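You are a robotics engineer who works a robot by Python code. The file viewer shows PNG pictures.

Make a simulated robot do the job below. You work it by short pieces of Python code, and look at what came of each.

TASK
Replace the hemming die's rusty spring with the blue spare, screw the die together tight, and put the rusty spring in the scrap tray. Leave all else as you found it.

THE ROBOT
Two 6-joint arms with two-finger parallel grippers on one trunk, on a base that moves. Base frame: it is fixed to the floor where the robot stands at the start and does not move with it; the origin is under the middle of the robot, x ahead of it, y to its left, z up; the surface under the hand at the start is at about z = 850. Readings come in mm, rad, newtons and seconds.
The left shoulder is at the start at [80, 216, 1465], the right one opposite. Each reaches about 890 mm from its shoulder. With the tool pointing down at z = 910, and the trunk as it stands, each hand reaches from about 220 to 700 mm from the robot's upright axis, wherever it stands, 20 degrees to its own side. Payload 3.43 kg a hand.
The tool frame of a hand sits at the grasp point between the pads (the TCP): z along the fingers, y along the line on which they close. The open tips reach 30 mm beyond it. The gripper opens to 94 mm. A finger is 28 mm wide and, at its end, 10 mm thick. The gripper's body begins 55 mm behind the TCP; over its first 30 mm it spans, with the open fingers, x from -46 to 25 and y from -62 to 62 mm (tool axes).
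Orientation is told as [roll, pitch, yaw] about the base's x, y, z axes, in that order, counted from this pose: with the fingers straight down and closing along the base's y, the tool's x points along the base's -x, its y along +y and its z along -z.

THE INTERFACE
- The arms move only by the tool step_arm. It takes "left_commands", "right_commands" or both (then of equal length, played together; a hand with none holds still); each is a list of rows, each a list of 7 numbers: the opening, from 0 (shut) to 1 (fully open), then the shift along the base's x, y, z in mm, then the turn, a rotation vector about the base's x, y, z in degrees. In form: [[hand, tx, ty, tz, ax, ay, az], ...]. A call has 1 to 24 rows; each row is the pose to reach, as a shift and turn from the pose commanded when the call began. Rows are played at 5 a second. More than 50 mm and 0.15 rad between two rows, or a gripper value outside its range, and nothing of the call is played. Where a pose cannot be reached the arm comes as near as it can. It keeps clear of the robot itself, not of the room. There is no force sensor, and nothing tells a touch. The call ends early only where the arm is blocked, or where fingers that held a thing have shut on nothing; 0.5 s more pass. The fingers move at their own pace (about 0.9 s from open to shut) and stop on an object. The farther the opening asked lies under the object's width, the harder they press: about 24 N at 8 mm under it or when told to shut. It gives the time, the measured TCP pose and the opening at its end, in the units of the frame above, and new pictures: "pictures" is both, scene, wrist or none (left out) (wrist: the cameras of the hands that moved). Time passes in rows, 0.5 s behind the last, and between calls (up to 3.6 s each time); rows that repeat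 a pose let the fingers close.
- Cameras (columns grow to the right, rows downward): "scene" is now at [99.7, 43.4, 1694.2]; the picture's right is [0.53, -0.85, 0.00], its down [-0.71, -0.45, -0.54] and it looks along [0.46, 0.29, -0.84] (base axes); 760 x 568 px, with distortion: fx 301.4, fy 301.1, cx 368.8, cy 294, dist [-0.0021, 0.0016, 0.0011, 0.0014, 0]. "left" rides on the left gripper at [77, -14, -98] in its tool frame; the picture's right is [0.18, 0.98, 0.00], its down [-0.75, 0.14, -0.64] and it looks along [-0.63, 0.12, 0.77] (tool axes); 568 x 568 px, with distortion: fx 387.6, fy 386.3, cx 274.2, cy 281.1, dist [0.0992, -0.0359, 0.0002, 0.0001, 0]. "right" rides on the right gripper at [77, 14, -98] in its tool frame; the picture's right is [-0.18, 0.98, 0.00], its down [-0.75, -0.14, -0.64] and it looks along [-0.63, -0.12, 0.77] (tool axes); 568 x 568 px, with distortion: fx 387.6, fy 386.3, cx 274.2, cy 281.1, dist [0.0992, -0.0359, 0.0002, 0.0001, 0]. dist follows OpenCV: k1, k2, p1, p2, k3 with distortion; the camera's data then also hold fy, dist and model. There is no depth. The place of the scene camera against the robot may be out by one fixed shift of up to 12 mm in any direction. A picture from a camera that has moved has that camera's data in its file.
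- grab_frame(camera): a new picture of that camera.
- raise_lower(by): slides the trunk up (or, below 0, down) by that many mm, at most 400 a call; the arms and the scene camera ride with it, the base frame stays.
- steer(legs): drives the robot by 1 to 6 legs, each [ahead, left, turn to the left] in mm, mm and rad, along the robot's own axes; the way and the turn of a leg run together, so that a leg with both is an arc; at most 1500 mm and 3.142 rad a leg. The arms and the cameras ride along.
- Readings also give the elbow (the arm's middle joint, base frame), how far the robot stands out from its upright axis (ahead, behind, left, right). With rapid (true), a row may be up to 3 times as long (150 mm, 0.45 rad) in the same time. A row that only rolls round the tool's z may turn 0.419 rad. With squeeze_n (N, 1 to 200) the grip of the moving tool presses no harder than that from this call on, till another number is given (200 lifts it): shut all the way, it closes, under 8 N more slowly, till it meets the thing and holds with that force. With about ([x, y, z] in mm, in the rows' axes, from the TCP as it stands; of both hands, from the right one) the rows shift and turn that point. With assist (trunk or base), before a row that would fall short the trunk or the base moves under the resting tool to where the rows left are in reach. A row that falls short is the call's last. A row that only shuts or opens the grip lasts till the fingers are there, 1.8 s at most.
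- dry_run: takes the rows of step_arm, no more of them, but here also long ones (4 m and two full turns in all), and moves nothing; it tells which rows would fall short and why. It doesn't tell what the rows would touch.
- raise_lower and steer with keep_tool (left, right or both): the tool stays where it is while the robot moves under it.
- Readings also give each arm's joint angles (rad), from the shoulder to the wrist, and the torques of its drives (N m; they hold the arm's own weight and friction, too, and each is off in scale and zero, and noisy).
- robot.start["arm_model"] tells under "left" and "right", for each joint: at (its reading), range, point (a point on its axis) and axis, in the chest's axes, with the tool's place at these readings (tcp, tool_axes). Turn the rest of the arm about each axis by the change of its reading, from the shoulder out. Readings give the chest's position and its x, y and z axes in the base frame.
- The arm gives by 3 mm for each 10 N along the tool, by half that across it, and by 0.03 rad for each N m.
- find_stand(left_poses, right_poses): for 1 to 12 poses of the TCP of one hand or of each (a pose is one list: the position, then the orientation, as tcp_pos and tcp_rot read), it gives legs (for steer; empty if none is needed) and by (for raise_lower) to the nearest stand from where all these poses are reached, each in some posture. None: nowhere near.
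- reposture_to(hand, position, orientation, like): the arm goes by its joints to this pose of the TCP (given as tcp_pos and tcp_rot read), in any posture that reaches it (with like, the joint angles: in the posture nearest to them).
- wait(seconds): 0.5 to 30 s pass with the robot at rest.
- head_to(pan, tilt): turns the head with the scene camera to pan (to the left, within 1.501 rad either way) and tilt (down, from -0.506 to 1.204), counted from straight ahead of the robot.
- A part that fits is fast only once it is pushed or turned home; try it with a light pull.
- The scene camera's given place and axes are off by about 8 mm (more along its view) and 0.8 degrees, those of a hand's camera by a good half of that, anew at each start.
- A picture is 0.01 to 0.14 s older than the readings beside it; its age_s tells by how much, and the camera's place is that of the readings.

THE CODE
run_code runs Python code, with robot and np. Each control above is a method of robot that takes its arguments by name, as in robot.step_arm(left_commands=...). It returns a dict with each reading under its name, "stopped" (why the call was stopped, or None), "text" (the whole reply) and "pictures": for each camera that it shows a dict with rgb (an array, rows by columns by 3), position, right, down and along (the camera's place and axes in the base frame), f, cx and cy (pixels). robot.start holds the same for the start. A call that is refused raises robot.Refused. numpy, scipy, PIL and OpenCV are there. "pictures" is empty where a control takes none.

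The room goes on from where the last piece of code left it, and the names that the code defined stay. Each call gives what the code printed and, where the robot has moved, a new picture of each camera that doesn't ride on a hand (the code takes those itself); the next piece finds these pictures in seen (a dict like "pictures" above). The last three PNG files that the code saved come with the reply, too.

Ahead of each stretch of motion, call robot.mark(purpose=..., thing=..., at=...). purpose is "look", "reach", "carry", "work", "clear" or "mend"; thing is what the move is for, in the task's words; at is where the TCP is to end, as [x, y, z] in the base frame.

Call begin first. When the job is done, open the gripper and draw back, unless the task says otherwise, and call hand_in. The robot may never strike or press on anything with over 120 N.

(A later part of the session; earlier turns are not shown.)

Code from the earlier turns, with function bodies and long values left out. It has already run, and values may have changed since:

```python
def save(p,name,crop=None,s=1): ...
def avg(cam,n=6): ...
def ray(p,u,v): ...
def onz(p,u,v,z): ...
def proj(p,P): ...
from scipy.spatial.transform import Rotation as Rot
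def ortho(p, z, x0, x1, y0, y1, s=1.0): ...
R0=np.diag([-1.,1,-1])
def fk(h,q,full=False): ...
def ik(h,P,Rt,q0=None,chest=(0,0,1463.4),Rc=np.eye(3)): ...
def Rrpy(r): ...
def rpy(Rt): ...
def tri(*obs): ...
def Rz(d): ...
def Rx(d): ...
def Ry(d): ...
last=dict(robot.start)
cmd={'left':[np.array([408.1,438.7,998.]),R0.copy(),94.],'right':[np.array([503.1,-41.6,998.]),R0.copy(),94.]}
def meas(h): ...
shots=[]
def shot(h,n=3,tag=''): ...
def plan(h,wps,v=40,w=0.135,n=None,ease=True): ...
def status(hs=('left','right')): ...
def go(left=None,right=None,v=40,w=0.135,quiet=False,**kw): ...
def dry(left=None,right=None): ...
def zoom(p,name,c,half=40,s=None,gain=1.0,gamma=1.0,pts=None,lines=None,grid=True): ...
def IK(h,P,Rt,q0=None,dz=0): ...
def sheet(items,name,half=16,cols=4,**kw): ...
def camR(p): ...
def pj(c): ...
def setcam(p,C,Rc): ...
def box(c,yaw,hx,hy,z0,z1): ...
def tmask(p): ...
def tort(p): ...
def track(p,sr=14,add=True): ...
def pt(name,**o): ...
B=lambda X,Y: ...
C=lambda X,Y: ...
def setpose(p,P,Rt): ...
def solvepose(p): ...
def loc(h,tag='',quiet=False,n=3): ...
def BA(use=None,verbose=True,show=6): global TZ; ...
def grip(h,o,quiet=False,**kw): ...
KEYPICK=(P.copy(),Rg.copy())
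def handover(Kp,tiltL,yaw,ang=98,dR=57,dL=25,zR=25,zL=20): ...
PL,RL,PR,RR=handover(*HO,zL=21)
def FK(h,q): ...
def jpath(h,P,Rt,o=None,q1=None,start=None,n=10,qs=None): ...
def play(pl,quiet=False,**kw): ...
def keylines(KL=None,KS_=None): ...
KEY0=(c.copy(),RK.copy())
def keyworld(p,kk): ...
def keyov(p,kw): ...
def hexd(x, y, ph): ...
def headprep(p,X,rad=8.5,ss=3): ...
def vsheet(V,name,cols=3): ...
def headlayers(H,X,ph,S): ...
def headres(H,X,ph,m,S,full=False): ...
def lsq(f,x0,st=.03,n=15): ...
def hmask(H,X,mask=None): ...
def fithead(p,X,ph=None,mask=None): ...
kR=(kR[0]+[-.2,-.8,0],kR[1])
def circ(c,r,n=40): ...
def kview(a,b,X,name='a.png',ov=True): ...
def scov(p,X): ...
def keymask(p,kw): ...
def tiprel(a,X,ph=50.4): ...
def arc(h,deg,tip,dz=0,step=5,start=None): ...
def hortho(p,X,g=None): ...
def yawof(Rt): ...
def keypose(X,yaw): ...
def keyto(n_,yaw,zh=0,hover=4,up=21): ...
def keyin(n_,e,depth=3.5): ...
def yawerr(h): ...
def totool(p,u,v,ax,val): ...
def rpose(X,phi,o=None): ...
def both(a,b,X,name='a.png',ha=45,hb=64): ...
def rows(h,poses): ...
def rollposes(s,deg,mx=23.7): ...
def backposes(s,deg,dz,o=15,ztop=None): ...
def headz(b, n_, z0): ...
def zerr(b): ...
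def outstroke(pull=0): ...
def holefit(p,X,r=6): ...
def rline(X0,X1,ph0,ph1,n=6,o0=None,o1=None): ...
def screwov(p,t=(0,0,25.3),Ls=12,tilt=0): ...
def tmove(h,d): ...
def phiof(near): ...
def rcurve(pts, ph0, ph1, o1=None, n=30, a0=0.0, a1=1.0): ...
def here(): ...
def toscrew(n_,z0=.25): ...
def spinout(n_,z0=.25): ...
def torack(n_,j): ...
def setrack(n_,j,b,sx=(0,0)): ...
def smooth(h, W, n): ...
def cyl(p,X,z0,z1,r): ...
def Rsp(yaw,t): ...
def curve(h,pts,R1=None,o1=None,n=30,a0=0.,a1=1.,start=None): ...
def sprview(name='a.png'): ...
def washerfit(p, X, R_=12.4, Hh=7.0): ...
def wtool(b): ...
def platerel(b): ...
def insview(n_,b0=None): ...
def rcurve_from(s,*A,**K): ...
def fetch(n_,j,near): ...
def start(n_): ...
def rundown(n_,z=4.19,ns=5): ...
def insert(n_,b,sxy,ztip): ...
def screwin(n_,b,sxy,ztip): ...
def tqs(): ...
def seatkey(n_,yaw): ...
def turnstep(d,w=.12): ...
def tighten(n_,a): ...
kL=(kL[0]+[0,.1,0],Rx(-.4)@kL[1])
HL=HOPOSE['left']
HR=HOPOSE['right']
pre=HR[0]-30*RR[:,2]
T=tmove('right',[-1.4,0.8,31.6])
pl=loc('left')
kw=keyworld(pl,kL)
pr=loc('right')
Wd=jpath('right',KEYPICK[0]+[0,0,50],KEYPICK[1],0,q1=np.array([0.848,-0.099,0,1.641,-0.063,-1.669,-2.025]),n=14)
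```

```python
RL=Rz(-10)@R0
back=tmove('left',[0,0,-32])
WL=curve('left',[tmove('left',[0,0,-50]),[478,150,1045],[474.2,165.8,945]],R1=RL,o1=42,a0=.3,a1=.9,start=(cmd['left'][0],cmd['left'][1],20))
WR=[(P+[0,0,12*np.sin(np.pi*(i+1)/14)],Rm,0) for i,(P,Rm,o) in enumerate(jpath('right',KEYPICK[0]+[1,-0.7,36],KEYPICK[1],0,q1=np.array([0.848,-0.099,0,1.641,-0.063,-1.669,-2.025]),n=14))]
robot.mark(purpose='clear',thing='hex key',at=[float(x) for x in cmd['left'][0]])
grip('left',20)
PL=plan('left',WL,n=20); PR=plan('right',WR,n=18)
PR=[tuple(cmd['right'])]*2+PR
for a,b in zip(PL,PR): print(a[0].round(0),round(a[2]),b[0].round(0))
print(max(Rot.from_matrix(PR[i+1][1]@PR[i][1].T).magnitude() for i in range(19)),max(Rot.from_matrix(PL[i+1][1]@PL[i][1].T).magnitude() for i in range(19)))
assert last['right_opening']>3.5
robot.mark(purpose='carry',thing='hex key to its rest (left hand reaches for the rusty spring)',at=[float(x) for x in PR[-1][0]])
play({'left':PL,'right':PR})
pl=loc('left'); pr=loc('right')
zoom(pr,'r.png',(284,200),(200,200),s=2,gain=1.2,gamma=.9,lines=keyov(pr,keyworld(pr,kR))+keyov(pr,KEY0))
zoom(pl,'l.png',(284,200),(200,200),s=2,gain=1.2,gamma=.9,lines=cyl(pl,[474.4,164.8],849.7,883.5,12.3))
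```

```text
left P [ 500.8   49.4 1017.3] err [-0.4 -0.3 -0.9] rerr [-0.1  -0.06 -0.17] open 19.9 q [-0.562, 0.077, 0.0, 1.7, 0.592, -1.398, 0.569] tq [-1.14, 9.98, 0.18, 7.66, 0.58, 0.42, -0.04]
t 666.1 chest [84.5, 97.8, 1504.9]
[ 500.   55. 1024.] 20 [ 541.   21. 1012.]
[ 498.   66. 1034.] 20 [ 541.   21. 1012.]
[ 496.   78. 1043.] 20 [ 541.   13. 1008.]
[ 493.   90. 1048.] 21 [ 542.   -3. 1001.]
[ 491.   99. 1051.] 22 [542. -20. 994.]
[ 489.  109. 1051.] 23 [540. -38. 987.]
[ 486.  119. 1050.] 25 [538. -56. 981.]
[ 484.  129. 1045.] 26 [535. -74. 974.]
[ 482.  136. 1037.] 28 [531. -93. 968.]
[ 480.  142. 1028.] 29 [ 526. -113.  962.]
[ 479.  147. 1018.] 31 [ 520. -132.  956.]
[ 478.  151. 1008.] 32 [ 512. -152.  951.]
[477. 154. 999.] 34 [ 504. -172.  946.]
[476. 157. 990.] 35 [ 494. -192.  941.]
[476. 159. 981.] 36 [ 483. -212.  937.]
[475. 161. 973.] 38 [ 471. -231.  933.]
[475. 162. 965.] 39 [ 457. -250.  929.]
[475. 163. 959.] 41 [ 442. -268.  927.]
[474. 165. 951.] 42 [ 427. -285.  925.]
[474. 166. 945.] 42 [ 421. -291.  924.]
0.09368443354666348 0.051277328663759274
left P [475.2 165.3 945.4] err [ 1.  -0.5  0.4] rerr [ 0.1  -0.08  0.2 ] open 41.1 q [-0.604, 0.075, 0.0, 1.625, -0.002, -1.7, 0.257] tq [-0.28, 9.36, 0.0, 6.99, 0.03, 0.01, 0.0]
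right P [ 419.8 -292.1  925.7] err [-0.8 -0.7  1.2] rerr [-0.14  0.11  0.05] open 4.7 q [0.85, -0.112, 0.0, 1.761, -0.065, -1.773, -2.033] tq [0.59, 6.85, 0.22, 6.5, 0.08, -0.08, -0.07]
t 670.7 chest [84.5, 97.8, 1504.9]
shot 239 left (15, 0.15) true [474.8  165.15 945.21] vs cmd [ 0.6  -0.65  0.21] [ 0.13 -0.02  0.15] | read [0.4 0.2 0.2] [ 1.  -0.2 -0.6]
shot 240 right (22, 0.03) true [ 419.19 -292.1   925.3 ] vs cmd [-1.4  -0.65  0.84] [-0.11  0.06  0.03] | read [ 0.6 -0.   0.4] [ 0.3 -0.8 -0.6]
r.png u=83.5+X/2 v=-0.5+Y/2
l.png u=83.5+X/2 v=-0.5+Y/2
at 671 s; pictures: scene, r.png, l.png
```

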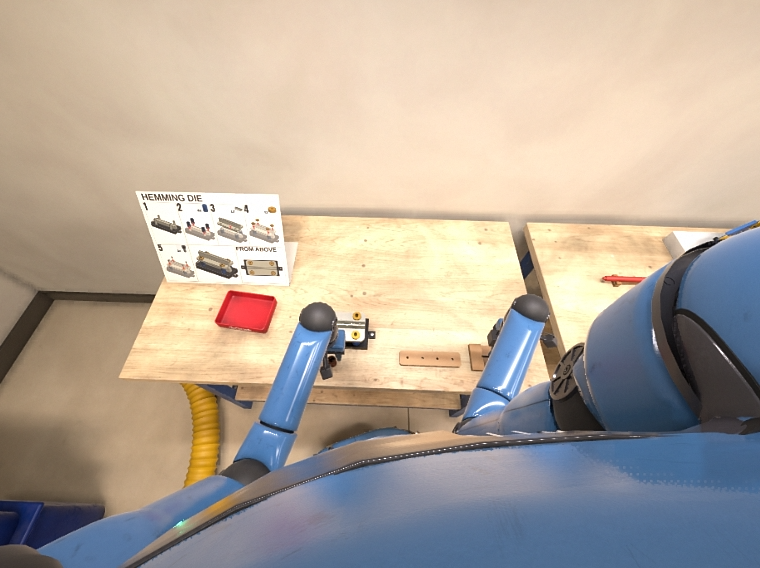

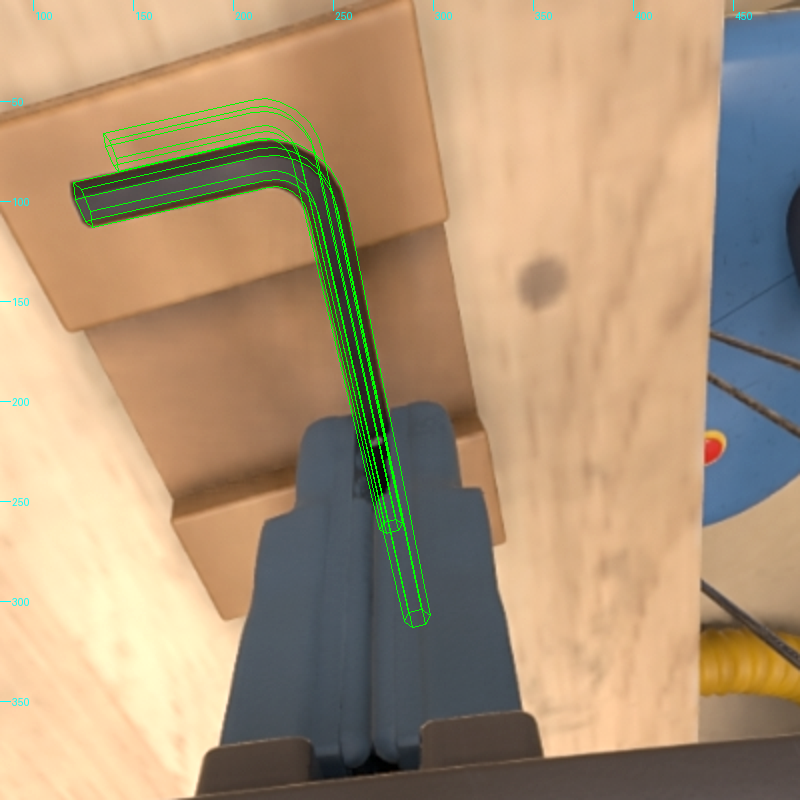

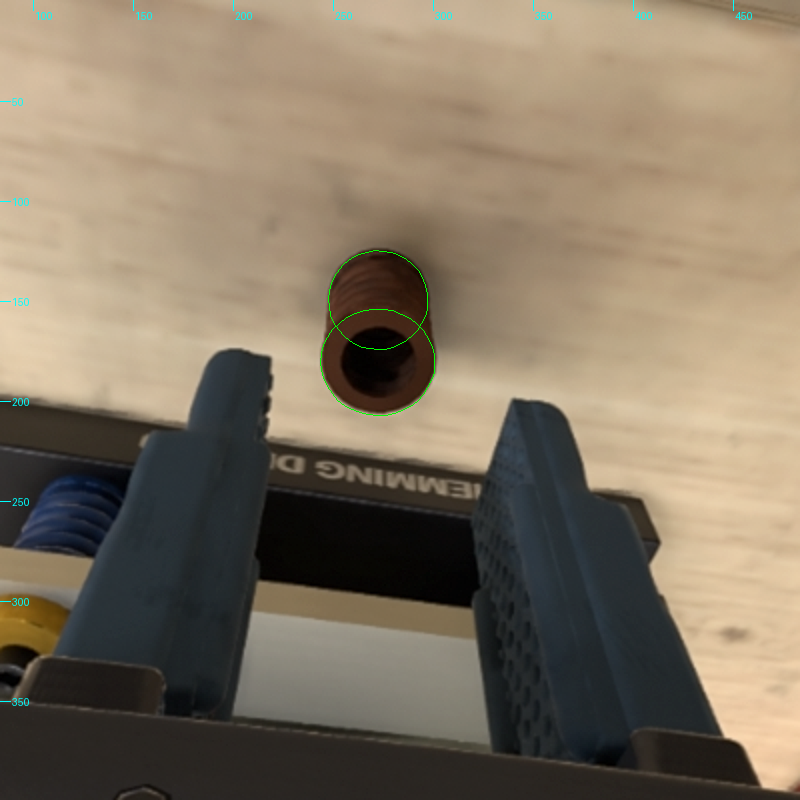

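```python
TR=cmd['right'][0]+[0.9,0.3,-35.0]; TL=np.array([474.0,165.5,895.])
robot.mark(purpose='carry',thing='hex key onto its rest (left hand reaches for the rusty spring)',at=[float(x) for x in TR])
play({'left':smooth('left',[(TL,None,40)],6),'right':smooth('right',[(TR,None,0)],6)})
pl=loc('left'); pr=loc('right')
print(keyworld(pr,kR),KEY0)
zoom(pr,'r.png',(284,200),(200,200),s=2,gain=1.2,gamma=.9,lines=keyov(pr,KEY0))
zoom(pl,'l.png',(284,250),(200,200),s=2,gain=1.2,gamma=.9,lines=cyl(pl,[474.4,164.8],849.7,883.5,12.3))
```

```text
left P [474.2 164.2 896. ] err [ 0.2 -1.3  1. ] rerr [ 0.1  -0.08  0.32] open 41.1 q [-0.606, 0.082, 0.0, 1.461, -0.002, -1.543, 0.26] tq [-0.27, 9.49, -0.06, 6.64, -0.07, 0.01, -0.02]
right P [ 420.6 -293.5  891.7] err [-0.9 -2.4  2.2] rerr [-0.06 -0.02 -0.01] open 4.7 q [0.846, -0.099, 0.0, 1.641, -0.063, -1.665, -2.023] tq [0.69, 6.23, 0.25, 6.47, 0.04, -0.14, -0.14]
t 672.3 chest [84.4, 97.7, 1504.9]
Traceback (most recent call last):
  File "code86", line 4, in <module>
    pl=loc('left'); pr=loc('right')
  File "code12", line 23, in loc
    setpose(p,p['P'],p['R']); track(p,sr=8,add=False); s=solvepose(p); track(p,sr=8)
                              ~~~~~^^^^^^^^^^^^^^^^^^
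  File "code9", line 46, in track
    for t in TR.values():
             ^^^^^^^^^
AttributeError: 'numpy.ndarray' object has no attribute 'values'
at 672 s; pictures: scene
```

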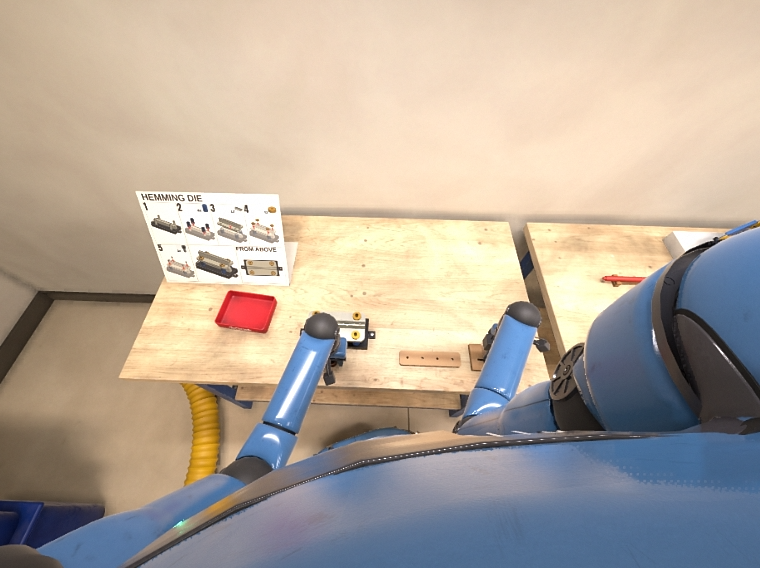

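```python
pr=shot('right'); pl=shot('left')
print([(s['i'],s['h'],s['open'],s['cP'].round(1)) for s in shots[8:14]])
save(np.hstack([shots[11]['rgb'],pr['rgb']]),'r.png'); save(pl,'l.png')
print(pr['P'],shots[11]['P'],pr['position'],shots[11].get('raw',[None])[0])
```

```text
[(8, 'left', 93.9, array([ 545.,  165., 1030.])), (9, 'right', 61.1, array([ 420., -285.,  960.])), (10, 'right', 17.7, array([ 421.6, -290.5,  901.8])), (11, 'right', 4.9, array([ 419.6, -290.7,  888.5])), (12, 'left', 73.4, array([ 531.2,  137.4, 1033.8])), (13, 'right', 4.9, array([ 444.6, -230. ,  949.6]))]
[ 420.6 -293.5  891.7] [ 419.885 -291.741  889.64 ] [ 403.3 -365.8  989.9] [ 402.7 -366.8  987.9]
at 672 s; pictures: r.png, l.png
```

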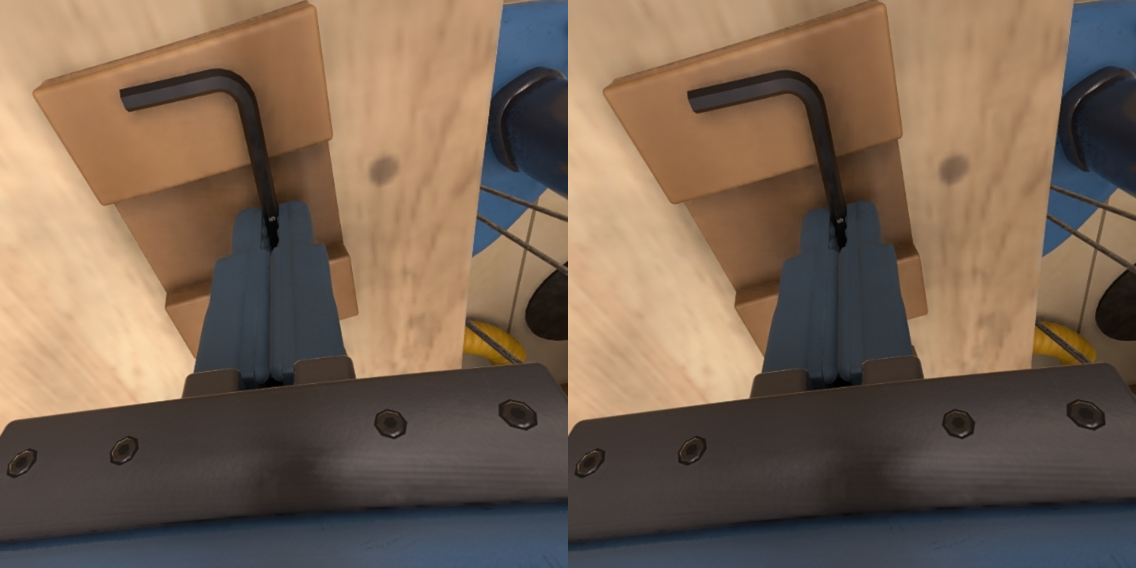

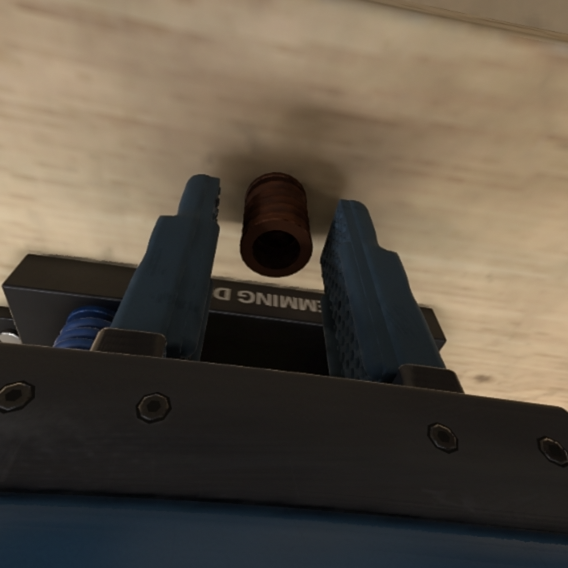

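```python
Pk=cmd['right'][0]+[0,0,-1.4]; Rk=cmd['right'][1]
robot.mark(purpose='clear',thing='hex key on its rest (left hand grips the rusty spring)',at=[float(x) for x in Pk])
play({'right':[(Pk,Rk,0)]*2+[(Pk,Rk,18)]*2,'left':[(cmd['left'][0],cmd['left'][1],14)]*4})
pr=shot('right'); pl=shot('left')
save(np.hstack([shots[10]['rgb'],pr['rgb']]),'r.png'); save(pl,'l.png')
for X in ([655,425,897.5],[650,425,897.5],[645,420,897.5]):
    print(X,robot.dry_run(left_commands=rows('left',[(np.array([474,200,945.]),RL,14),(np.array([520,380,945.]),RL,14),(np.array(X)+[0,0,48],RL,14),(np.array(X,float),RL,14)]))['text'],IK('left',np.array(X,float),RL))
```

```text
right P [ 421.6 -292.3  889.8] err [ 0.1 -1.2  1.7] rerr [-0.03  0.09 -0.01] open 18.7 q [0.846, -0.099, 0.0, 1.637, -0.063, -1.662, -2.023] tq [0.49, 5.96, 0.25, 5.94, 0.05, -0.04, -0.15]
left P [473.8 164.2 895.1] err [-0.2 -1.3  0.1] rerr [ 0.1  -0.08  0.32] open 24.6 q [-0.606, 0.084, 0.0, 1.459, -0.002, -1.541, 0.26] tq [-0.64, 10.04, 0.04, 6.46, -0.05, 0.0, -0.02]
t 673.6 chest [84.4, 97.8, 1504.9]
[655, 425, 897.5] every row is in reach (array([ 0.014,  0.654,  0.   ,  0.594,  0.   , -1.247, -0.363]), np.float64(3.622060454791603e-13))
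[650, 425, 897.5] every row is in reach (array([ 0.015,  0.623,  0.   ,  0.651,  0.   , -1.274, -0.365]), np.float64(1.3618159051741393e-12))
[645, 420, 897.5] every row is in reach (array([ 0.008,  0.589,  0.   ,  0.711,  0.   , -1.3  , -0.357]), np.float64(2.4677874585072146e-13))
at 674 s; pictures: scene, r.png, l.png
```

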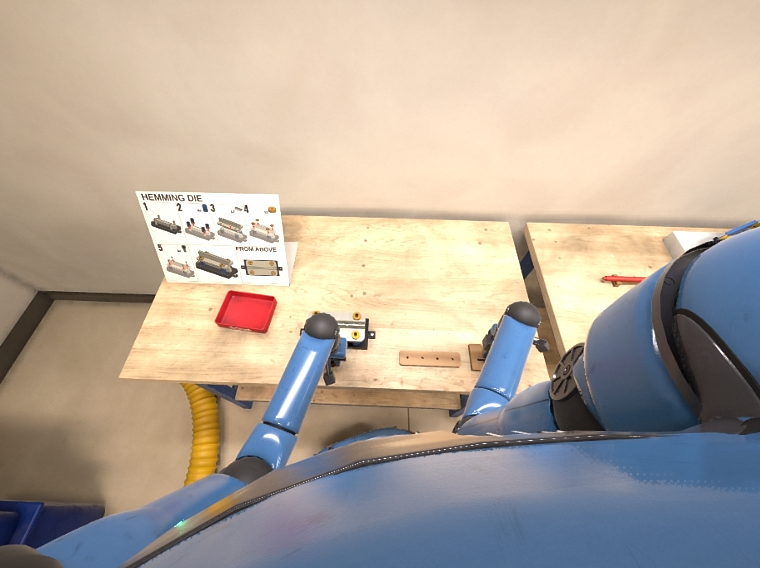

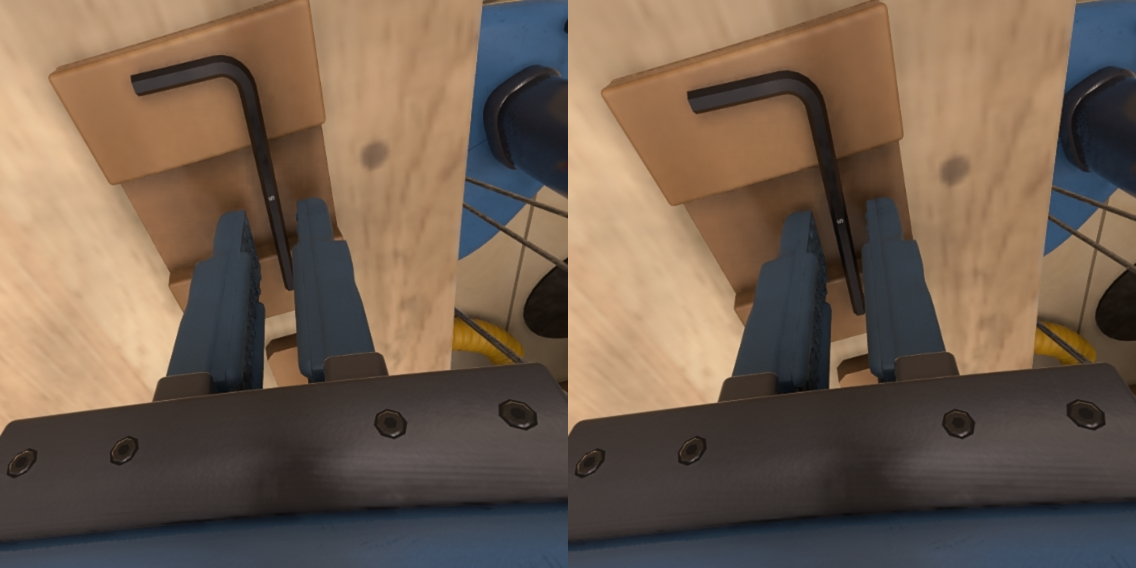

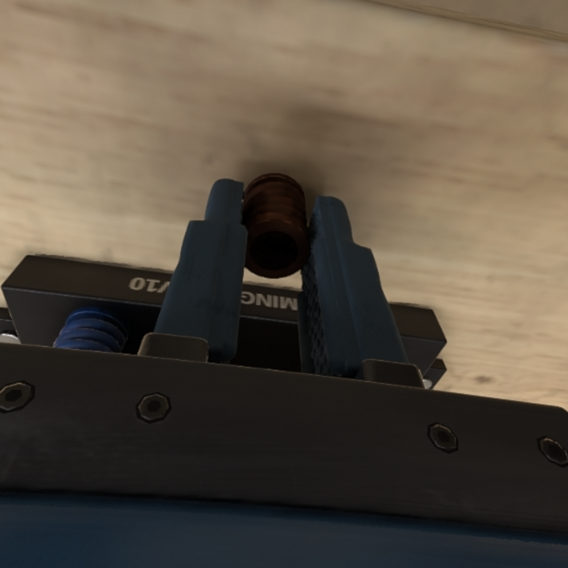

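```python
sp=seen['scene']
print('card foot',onz(sp,167,283,850).round(0),onz(sp,290,286,850).round(0),'tray',[onz(sp,u,v,878).round(0) for u,v in ((229,291),(277,296),(266,333),(215,325))])
WL=curve('left',[[472,168,990],[505,330,1005],[635,415,985],[655,425,945]],R1=RL)
WR=curve('right',[Pk+[0,0,70],[425,-280,1020]],o1=94,a0=.35,a1=.9)
PL=plan('left',WL,n=16); PR=plan('right',WR,n=11); PR=PR+[PR[-1]]*5
for a,b in zip(PL,PR): print(a[0].round(0),round(a[2]),b[0].round(0),round(b[2]))
```

```text
card foot [821. 715. 850.] [755. 294. 850.] tray [array([743., 486., 878.]), array([704., 329., 878.]), array([578., 359., 878.]), array([625., 517., 878.])]
[474. 166. 909.] 14 [ 421. -291.  895.] 18
[474. 172. 936.] 14 [ 422. -291.  908.] 18
[476. 183. 962.] 14 [ 422. -290.  922.] 18
[479. 202. 982.] 14 [ 422. -290.  935.] 24
[484. 227. 993.] 14 [ 422. -289.  948.] 34
[490. 254. 998.] 14 [ 423. -288.  962.] 44
[ 498.  281. 1000.] 14 [ 423. -287.  975.] 55
[ 509.  306. 1001.] 14 [ 423. -285.  988.] 66
[ 524.  330. 1000.] 14 [ 424. -283. 1002.] 78
[542. 351. 999.] 14 [ 425. -281. 1015.] 94
[564. 368. 996.] 14 [ 425. -280. 1020.] 94
[587. 384. 992.] 14 [ 425. -280. 1020.] 94
[610. 398. 984.] 14 [ 425. -280. 1020.] 94
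[631. 411. 972.] 14 [ 425. -280. 1020.] 94
[649. 422. 954.] 14 [ 425. -280. 1020.] 94
[655. 425. 945.] 14 [ 425. -280. 1020.] 94
at 674 s; pictures: none, as the robot has not moved
```

```python
robot.mark(purpose='carry',thing='rusty spring to the scrap tray',at=[655.,425.,898.])
play({'left':PL,'right':PR})
pr=shot('right'); pl=shot('left')
save(pr,'r.png'); save(pl,'l.png',s=1.6)
```

```text
Traceback (most recent call last):
  File "code90", line 2, in <module>
    play({'left':PL,'right':PR})
    ~~~~^^^^^^^^^^^^^^^^^^^^^^^^
  File "code18", line 21, in play
    if 'every row is in reach' not in t: raise RuntimeError(t)
                                         ^^^^^^^^^^^^^^^^^^^^^
RuntimeError: right hand would fall short: row 10, 11, 12, 13, 14, 15, 16 (row 10: joint 5 at its end (1 is at the shoulder); short by 15.0 mm and 0.0 rad; no clear posture reaches the last pose from here; it does with the base 141.0 mm ahead and 141.0 to the left; it does with the tool turned by [-0.052, -0.262, 0.0] rad about the base axes; with assist the robot looks for a place from which the rows are in reach)
at 674 s; pictures: scene
```

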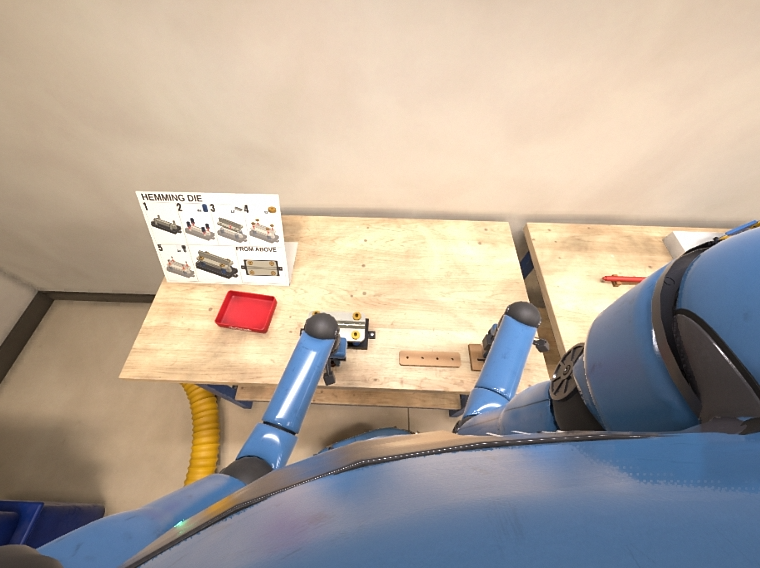

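```python
WR=curve('right',[Pk+[0,0,75],[435,-280,1025]],R1=Ry(-20)@Rk,o1=94,a0=.3,a1=1.)
PR=plan('right',WR,n=11); PR=PR+[PR[-1]]*5
robot.mark(purpose='carry',thing='rusty spring to the scrap tray',at=[655.,425.,898.])
play({'left':PL,'right':PR})
pr=shot('right'); pl=shot('left')
save(pr,'r.png'); save(pl,'l.png',s=1.6)
```

```text
left P [655.3 424.3 946. ] err [ 0.3 -0.7  1. ] rerr [ 0.1  -0.08  0.32] open 24.6 q [0.012, 0.571, 0.0, 0.901, -0.002, -1.47, -0.358] tq [-0.53, 17.61, 0.22, 7.17, -0.11, -0.14, 0.0]
right P [ 434.5 -280.3 1025.8] err [-0.5 -0.3  0.8] rerr [-0.31 -0.31 -0.09] open 93.8 q [0.951, -0.222, 0.0, 2.173, 0.176, -1.808, -2.075] tq [0.83, 4.43, 0.46, 6.38, 0.29, 0.31, -0.16]
t 677.3 chest [84.4, 97.8, 1504.9]
at 677 s; pictures: scene, r.png, l.png
```

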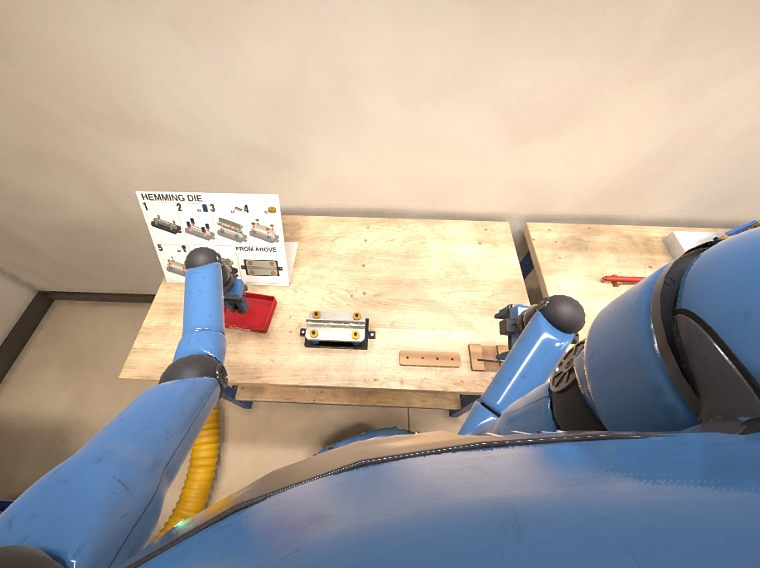

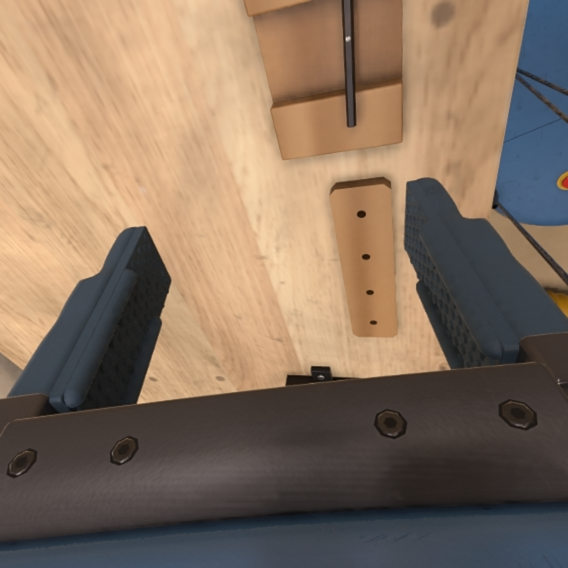

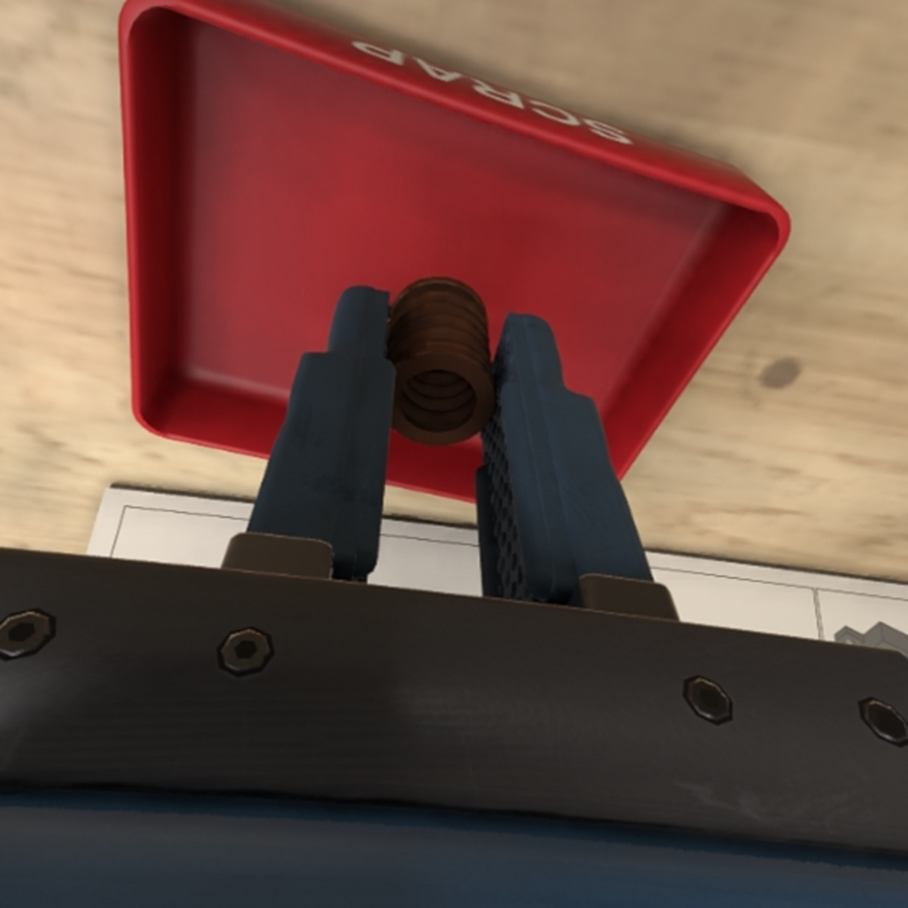

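```python
robot.mark(purpose='carry',thing='rusty spring into the scrap tray',at=[655.,425.,897.5])
play({'left':smooth('left',[([655,425,897.5],None,14)],6)})
a=shot('left')
robot.mark(purpose='clear',thing='rusty spring',at=[655.,425.,897.5])
grip('left',46)
b=shot('left')
save(np.hstack([a['rgb'],b['rgb']]),'l.png')
WL=curve('left',[[655,425,985],[560,400,1035]],R1=Ry(-8)@RL,o1=94,a0=.3,a1=.95)
PL=plan('left',WL,n=10)
print(robot.dry_run(left_commands=rows('left',PL))['text'])
```

```text
left P [655.7 423.6 899.3] err [ 0.7 -1.4  1.8] rerr [ 0.1  -0.08  0.2 ] open 24.6 q [0.012, 0.653, 0.0, 0.597, -0.002, -1.248, -0.358] tq [-0.69, 17.28, 0.08, 5.45, -0.01, 0.21, -0.02]
t 678.8 chest [83.5, 97.9, 1504.0]
left P [657.7 425.2 898.2] err [2.7 0.2 0.7] rerr [ 0.1  -0.08  0.2 ] open 45.6 q [0.01, 0.654, 0.0, 0.592, -0.002, -1.244, -0.358] tq [-0.33, 18.06, 0.12, 6.4, -0.14, -0.13, -0.01]
t 679.6 chest [85.6, 98.5, 1505.1]
every row is in reach
at 680 s; pictures: scene, l.png
```

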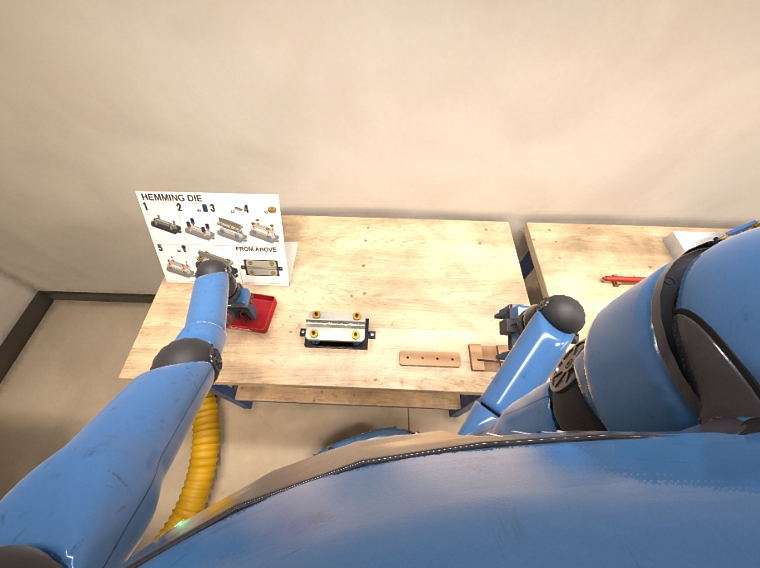

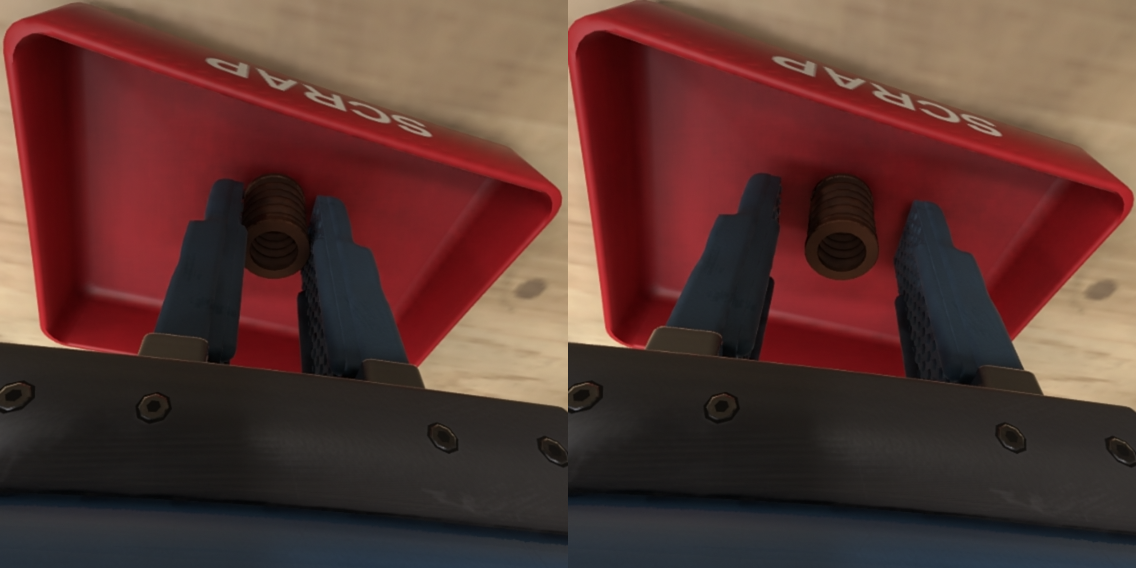

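```python
WL=curve('left',[[655,425,990],[540,440,1035]],R1=Ry(-15)@RL,o1=94,a0=.3,a1=.95)
PL=plan('left',WL,n=10)
robot.mark(purpose='clear',thing='rusty spring in the scrap tray',at=[540.,440.,1035.])
play({'left':PL})
pl=shot('left'); save(pl,'l.png')
s=avg('scene',6)
save(s,'s.png',crop=(120,180,540,400),s=3)
save(robot.start['pictures']['scene'],'s0.png')
```

```text
left P [ 539.5  439.  1035.1] err [-0.5 -1.   0.1] rerr [ 0.02 -0.02  0.1 ] open 93.6 q [0.133, 0.093, 0.0, 1.868, 0.08, -1.709, -0.459] tq [-1.08, 10.79, -0.01, 7.12, -0.07, 0.24, -0.02]
t 682.1 chest [85.3, 98.4, 1505.2]
at 682 s; pictures: scene, l.png, s.png, s0.png
```

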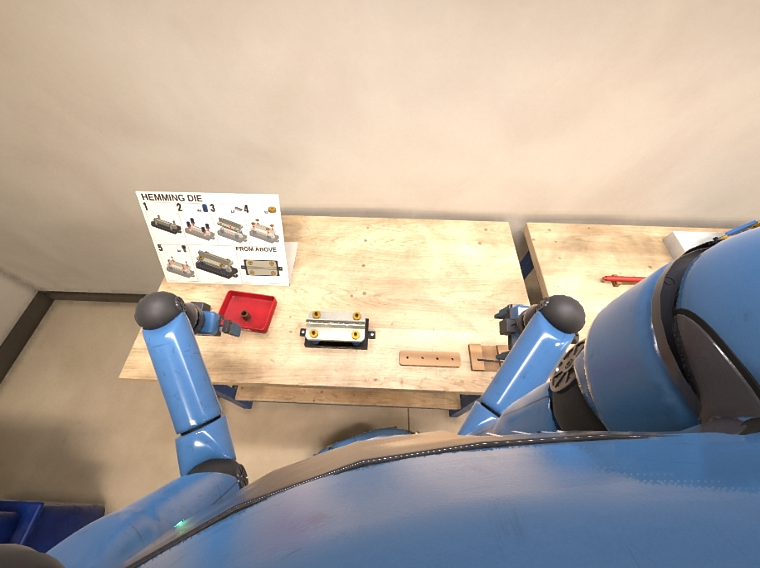

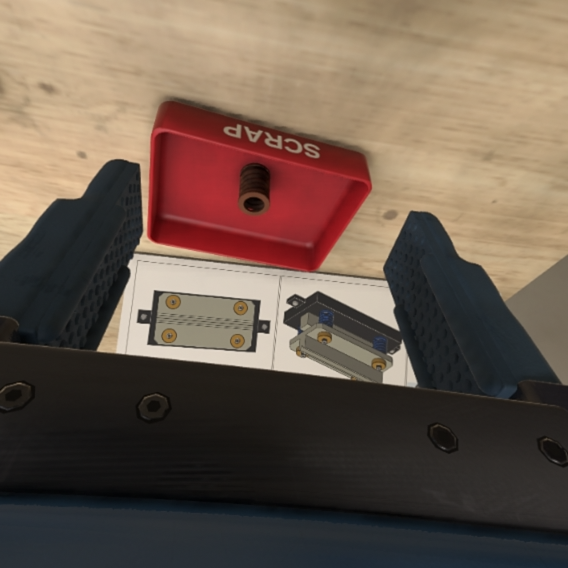

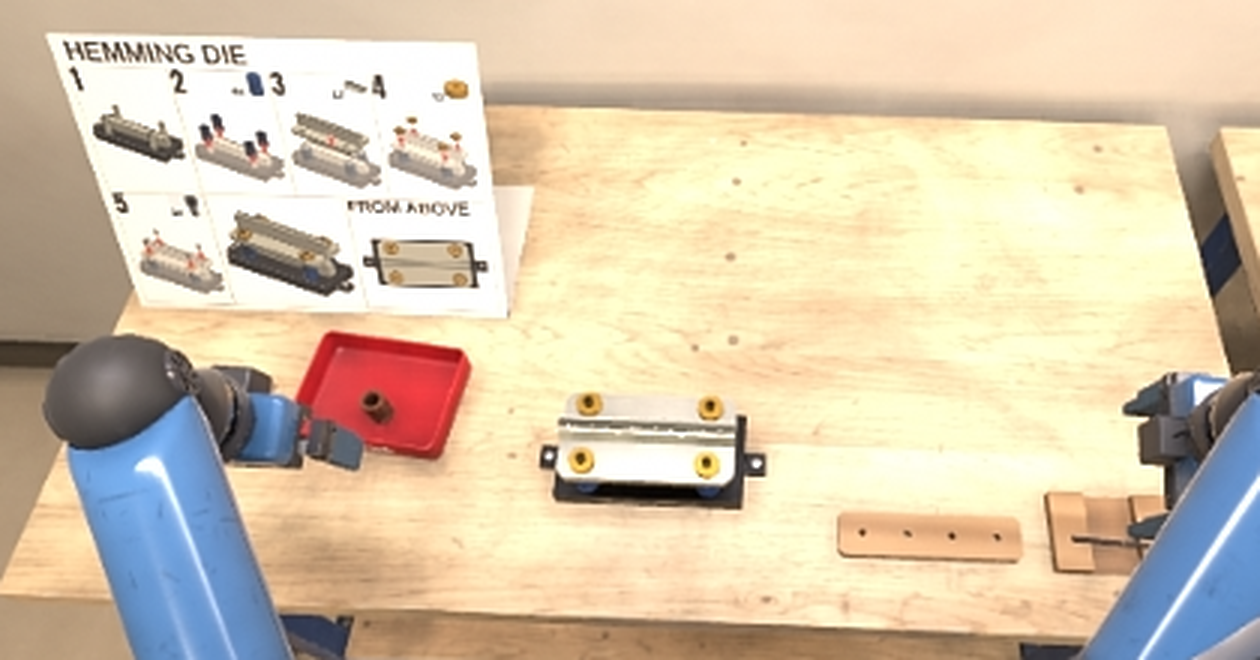

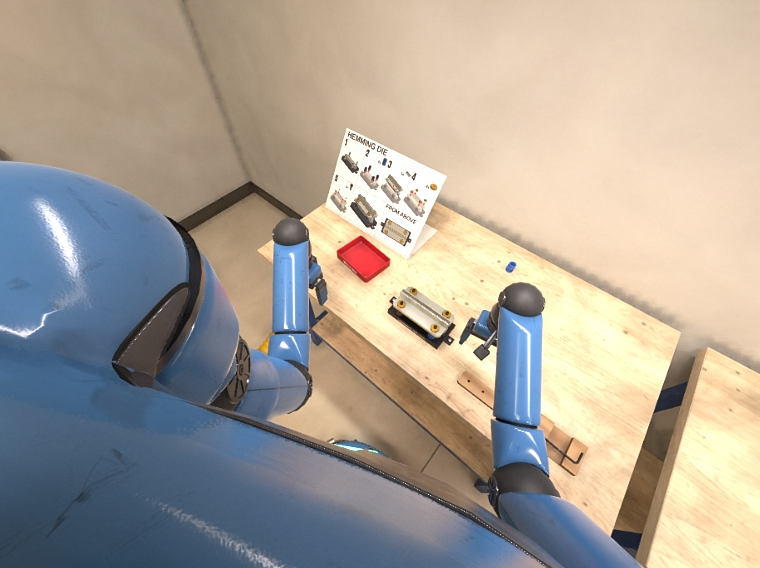

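Request:
hand_in()

```text
Handed in.
```

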